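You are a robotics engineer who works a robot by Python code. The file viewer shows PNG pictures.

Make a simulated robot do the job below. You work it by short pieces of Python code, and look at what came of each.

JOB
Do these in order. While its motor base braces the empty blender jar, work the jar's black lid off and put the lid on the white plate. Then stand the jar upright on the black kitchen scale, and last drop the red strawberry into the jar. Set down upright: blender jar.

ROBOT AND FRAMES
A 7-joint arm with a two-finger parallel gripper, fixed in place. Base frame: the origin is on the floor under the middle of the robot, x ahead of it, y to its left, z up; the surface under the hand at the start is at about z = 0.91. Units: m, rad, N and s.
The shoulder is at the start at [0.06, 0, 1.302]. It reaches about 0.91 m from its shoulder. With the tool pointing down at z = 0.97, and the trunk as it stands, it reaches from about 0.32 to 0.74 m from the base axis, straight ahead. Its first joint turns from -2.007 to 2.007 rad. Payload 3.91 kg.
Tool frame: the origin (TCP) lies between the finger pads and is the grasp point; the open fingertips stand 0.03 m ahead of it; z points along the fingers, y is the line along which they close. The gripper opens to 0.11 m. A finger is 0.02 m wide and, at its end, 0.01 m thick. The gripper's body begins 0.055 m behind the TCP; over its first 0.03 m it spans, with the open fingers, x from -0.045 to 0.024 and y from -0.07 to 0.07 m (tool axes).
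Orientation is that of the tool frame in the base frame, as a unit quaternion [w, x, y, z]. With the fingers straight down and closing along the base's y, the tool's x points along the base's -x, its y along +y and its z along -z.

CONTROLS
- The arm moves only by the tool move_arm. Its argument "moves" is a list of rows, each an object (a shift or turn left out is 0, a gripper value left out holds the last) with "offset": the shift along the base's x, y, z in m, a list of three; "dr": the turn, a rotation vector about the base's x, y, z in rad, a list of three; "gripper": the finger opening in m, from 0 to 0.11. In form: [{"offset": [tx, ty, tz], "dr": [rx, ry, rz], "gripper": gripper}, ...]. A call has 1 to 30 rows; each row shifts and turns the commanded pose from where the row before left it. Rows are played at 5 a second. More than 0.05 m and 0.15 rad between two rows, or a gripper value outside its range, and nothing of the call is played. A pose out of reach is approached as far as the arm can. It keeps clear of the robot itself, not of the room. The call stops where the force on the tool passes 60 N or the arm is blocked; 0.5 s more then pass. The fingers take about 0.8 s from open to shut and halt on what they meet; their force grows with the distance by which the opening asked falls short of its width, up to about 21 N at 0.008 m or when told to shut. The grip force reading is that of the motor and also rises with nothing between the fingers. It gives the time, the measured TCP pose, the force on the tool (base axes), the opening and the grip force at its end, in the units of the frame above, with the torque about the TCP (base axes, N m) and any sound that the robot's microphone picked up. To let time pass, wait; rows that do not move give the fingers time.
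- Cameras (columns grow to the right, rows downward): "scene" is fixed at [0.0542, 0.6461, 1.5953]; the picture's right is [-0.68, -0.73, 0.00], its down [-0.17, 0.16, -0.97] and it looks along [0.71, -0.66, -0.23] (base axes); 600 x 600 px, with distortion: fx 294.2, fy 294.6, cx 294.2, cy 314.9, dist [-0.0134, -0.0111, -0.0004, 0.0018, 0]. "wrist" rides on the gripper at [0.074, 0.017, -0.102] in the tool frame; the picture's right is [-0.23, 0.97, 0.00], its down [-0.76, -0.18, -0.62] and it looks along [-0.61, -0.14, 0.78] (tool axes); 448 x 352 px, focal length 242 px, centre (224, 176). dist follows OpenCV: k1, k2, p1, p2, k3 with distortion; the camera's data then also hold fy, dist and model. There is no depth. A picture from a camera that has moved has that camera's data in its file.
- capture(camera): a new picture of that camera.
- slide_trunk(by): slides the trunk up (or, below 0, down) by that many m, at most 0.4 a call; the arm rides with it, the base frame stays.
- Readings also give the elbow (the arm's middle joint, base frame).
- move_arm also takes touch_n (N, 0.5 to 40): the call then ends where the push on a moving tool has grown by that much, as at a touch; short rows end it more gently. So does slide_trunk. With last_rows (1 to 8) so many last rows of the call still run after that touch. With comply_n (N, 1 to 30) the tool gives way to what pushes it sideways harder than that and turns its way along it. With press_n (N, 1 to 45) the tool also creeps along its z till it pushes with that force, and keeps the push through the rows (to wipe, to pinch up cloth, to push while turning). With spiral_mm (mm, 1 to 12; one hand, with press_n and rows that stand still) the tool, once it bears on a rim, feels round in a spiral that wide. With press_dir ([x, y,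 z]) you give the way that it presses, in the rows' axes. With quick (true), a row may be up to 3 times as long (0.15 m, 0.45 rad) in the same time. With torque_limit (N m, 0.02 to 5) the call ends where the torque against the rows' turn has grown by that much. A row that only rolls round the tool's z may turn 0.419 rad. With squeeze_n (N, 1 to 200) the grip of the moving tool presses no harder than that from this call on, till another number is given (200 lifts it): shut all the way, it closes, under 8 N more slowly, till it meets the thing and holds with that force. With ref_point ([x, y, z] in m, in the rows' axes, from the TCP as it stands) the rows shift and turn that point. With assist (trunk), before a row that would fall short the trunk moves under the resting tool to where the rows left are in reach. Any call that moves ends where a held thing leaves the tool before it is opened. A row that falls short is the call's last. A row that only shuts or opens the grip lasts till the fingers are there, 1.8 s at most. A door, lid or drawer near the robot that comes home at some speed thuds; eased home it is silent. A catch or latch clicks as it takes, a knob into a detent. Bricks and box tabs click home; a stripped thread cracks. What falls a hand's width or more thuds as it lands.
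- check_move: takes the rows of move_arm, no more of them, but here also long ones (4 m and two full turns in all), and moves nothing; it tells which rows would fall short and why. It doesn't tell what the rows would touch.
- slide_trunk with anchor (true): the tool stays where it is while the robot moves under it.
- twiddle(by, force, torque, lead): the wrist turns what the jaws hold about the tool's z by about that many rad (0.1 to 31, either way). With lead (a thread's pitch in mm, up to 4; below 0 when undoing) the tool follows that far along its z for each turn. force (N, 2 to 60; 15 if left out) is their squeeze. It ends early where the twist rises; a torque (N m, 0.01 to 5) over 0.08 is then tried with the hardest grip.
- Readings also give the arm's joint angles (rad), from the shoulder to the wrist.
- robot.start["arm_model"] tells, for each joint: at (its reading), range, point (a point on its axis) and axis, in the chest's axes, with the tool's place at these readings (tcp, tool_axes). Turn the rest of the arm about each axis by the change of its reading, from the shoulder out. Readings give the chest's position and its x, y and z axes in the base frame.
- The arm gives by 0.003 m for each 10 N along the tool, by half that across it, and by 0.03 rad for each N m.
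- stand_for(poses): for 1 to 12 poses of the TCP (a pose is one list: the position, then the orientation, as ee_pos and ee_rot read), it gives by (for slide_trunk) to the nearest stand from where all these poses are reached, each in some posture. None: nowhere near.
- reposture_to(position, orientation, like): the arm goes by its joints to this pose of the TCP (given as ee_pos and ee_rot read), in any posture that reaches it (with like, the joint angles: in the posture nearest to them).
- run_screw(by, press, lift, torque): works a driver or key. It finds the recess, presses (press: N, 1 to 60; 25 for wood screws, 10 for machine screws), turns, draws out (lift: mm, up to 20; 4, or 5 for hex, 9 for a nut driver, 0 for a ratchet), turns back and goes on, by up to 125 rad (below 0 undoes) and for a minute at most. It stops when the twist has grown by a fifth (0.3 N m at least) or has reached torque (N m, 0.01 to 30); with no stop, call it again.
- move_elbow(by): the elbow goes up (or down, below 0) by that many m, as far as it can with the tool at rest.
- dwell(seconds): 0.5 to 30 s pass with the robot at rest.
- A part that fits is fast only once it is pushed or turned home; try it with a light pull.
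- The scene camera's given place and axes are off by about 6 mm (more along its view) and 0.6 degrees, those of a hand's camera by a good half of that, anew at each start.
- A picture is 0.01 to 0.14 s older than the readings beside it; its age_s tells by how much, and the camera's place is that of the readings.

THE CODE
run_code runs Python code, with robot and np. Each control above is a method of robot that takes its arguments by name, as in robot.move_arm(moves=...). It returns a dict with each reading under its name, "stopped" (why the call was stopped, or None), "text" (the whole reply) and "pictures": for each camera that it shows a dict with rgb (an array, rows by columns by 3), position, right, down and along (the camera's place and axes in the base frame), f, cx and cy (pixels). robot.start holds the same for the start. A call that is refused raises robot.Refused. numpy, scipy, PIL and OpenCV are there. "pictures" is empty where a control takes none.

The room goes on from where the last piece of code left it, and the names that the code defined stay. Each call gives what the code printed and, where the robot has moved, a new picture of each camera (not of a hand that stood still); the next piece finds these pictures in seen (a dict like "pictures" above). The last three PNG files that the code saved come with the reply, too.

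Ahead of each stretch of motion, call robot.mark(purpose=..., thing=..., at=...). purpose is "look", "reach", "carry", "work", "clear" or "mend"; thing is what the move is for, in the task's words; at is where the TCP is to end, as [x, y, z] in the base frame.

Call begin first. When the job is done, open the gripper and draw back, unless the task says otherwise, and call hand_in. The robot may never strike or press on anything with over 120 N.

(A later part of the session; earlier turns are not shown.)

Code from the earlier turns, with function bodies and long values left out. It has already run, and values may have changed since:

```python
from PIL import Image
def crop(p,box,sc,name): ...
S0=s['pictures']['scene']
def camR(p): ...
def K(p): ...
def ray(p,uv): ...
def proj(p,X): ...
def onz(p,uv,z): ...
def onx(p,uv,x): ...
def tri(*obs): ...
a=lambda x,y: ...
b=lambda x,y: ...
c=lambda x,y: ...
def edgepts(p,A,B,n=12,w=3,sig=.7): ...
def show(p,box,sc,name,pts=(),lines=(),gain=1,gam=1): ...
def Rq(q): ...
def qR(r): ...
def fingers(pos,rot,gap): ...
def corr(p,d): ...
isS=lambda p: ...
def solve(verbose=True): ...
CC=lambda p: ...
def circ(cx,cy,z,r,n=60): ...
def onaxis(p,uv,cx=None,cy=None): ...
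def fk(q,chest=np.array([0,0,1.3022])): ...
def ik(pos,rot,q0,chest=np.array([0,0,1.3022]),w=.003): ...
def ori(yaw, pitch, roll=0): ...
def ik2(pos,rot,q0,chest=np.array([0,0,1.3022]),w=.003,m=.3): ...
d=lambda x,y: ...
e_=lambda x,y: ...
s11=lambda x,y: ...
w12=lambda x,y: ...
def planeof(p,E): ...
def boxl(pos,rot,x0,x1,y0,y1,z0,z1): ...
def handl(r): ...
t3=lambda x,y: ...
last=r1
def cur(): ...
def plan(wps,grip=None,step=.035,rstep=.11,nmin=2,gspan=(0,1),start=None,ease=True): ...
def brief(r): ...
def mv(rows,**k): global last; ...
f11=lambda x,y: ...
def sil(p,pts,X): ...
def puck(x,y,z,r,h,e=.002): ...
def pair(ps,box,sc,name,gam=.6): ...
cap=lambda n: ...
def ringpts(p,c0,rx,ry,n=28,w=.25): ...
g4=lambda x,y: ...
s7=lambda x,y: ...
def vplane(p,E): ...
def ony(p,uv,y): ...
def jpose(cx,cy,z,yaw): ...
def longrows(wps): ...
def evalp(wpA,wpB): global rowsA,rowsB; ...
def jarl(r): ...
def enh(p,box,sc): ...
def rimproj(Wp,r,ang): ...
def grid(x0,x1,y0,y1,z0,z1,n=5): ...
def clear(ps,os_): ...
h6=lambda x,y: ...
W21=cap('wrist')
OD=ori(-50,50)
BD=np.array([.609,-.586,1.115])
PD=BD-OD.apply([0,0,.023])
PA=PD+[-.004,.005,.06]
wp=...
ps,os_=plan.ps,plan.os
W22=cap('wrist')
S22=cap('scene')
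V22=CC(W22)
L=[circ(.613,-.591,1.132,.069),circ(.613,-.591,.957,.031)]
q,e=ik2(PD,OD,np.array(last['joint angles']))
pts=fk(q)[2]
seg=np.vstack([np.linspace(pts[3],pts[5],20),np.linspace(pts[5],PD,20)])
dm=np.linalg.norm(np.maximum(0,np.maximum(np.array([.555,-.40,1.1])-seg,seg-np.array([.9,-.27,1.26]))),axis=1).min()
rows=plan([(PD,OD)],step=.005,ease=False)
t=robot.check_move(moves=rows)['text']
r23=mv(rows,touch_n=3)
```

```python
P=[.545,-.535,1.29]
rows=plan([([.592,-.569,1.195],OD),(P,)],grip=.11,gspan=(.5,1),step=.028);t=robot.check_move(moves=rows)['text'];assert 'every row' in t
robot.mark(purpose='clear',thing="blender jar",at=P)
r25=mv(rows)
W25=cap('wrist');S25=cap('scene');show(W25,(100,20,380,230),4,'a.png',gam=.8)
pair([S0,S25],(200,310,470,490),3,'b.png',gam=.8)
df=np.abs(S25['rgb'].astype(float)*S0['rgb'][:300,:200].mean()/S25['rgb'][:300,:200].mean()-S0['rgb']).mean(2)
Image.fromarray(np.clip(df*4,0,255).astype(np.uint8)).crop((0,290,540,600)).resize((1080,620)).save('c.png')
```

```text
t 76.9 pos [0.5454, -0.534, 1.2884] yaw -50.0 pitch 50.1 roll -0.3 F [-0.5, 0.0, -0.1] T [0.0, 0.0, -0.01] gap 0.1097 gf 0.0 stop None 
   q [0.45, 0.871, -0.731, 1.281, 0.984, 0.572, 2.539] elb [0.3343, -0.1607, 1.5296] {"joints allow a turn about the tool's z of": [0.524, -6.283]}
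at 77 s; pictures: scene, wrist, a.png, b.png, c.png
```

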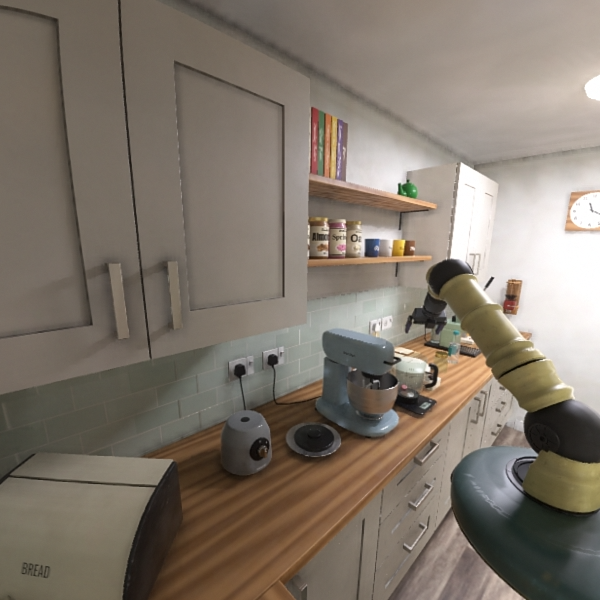

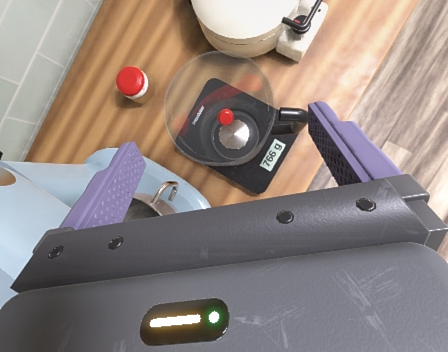

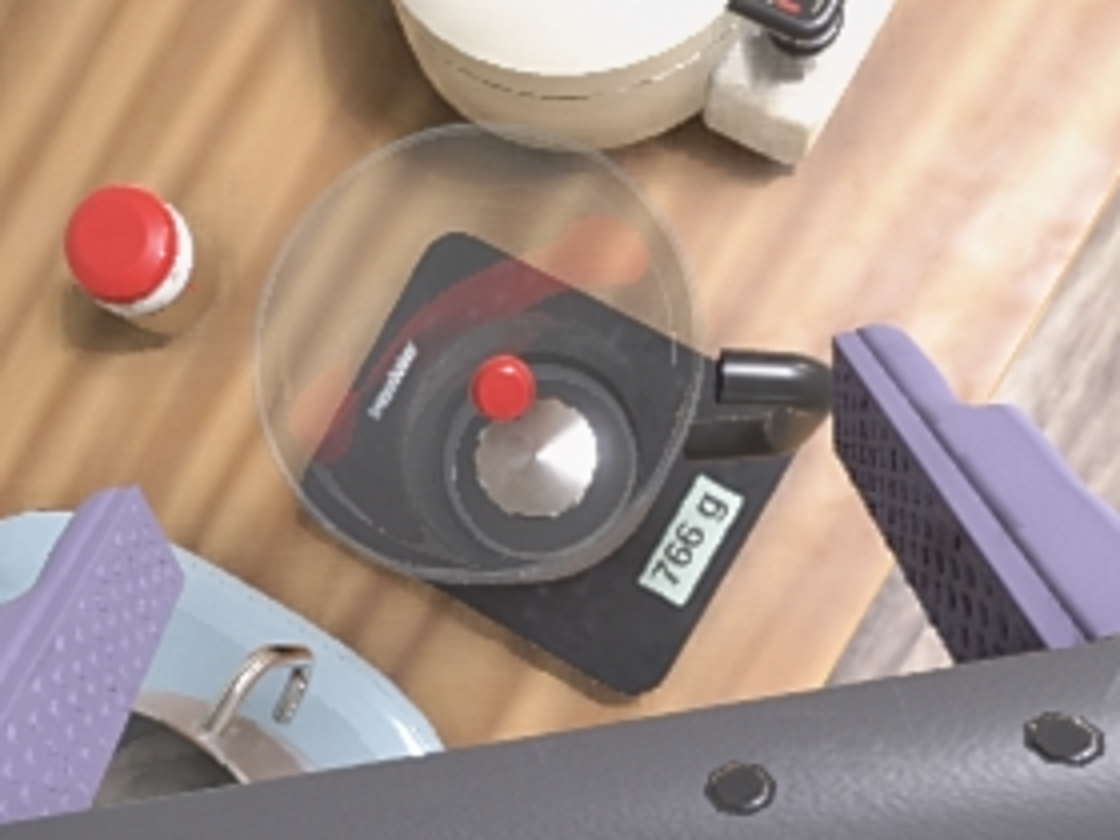

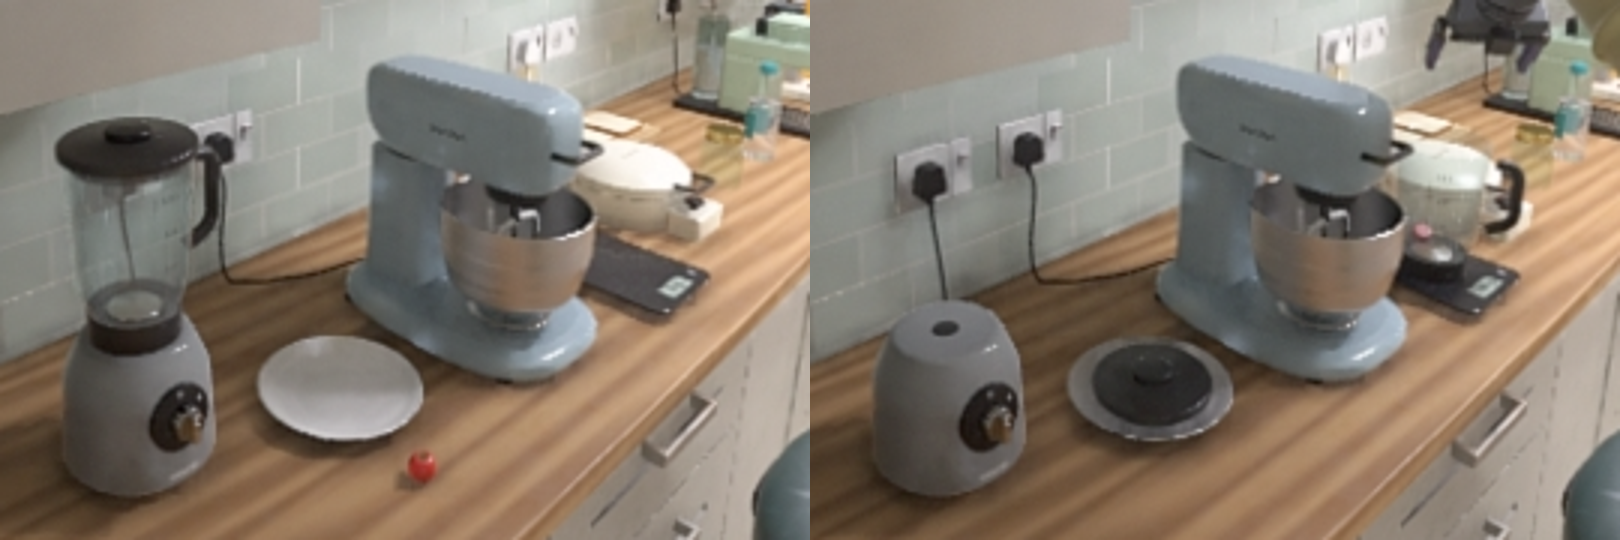

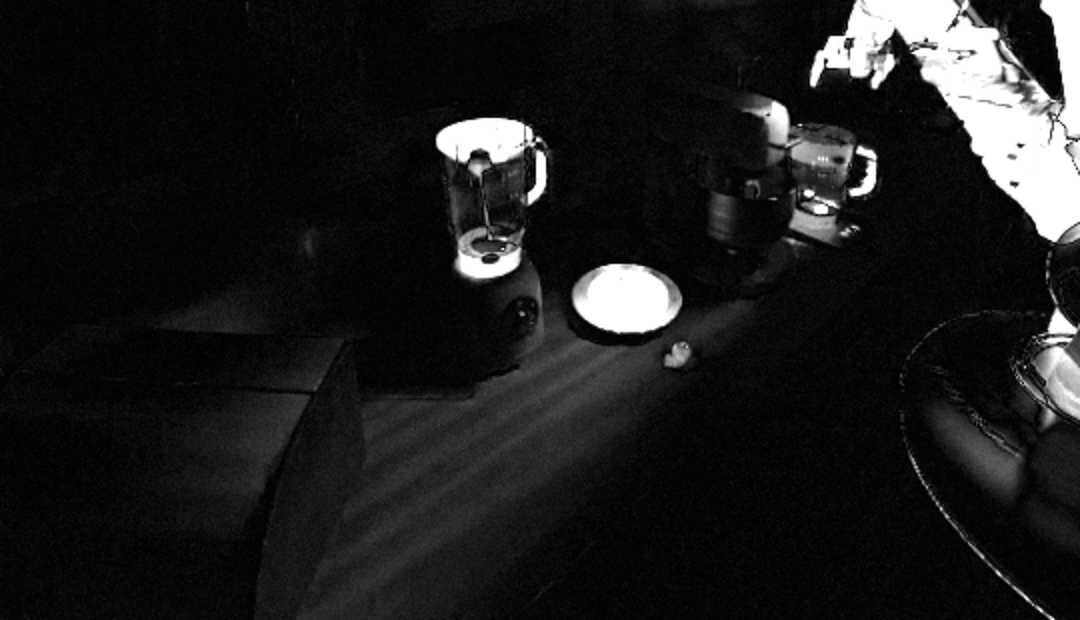

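Request:
hand_in()

```text
Handed in.
```

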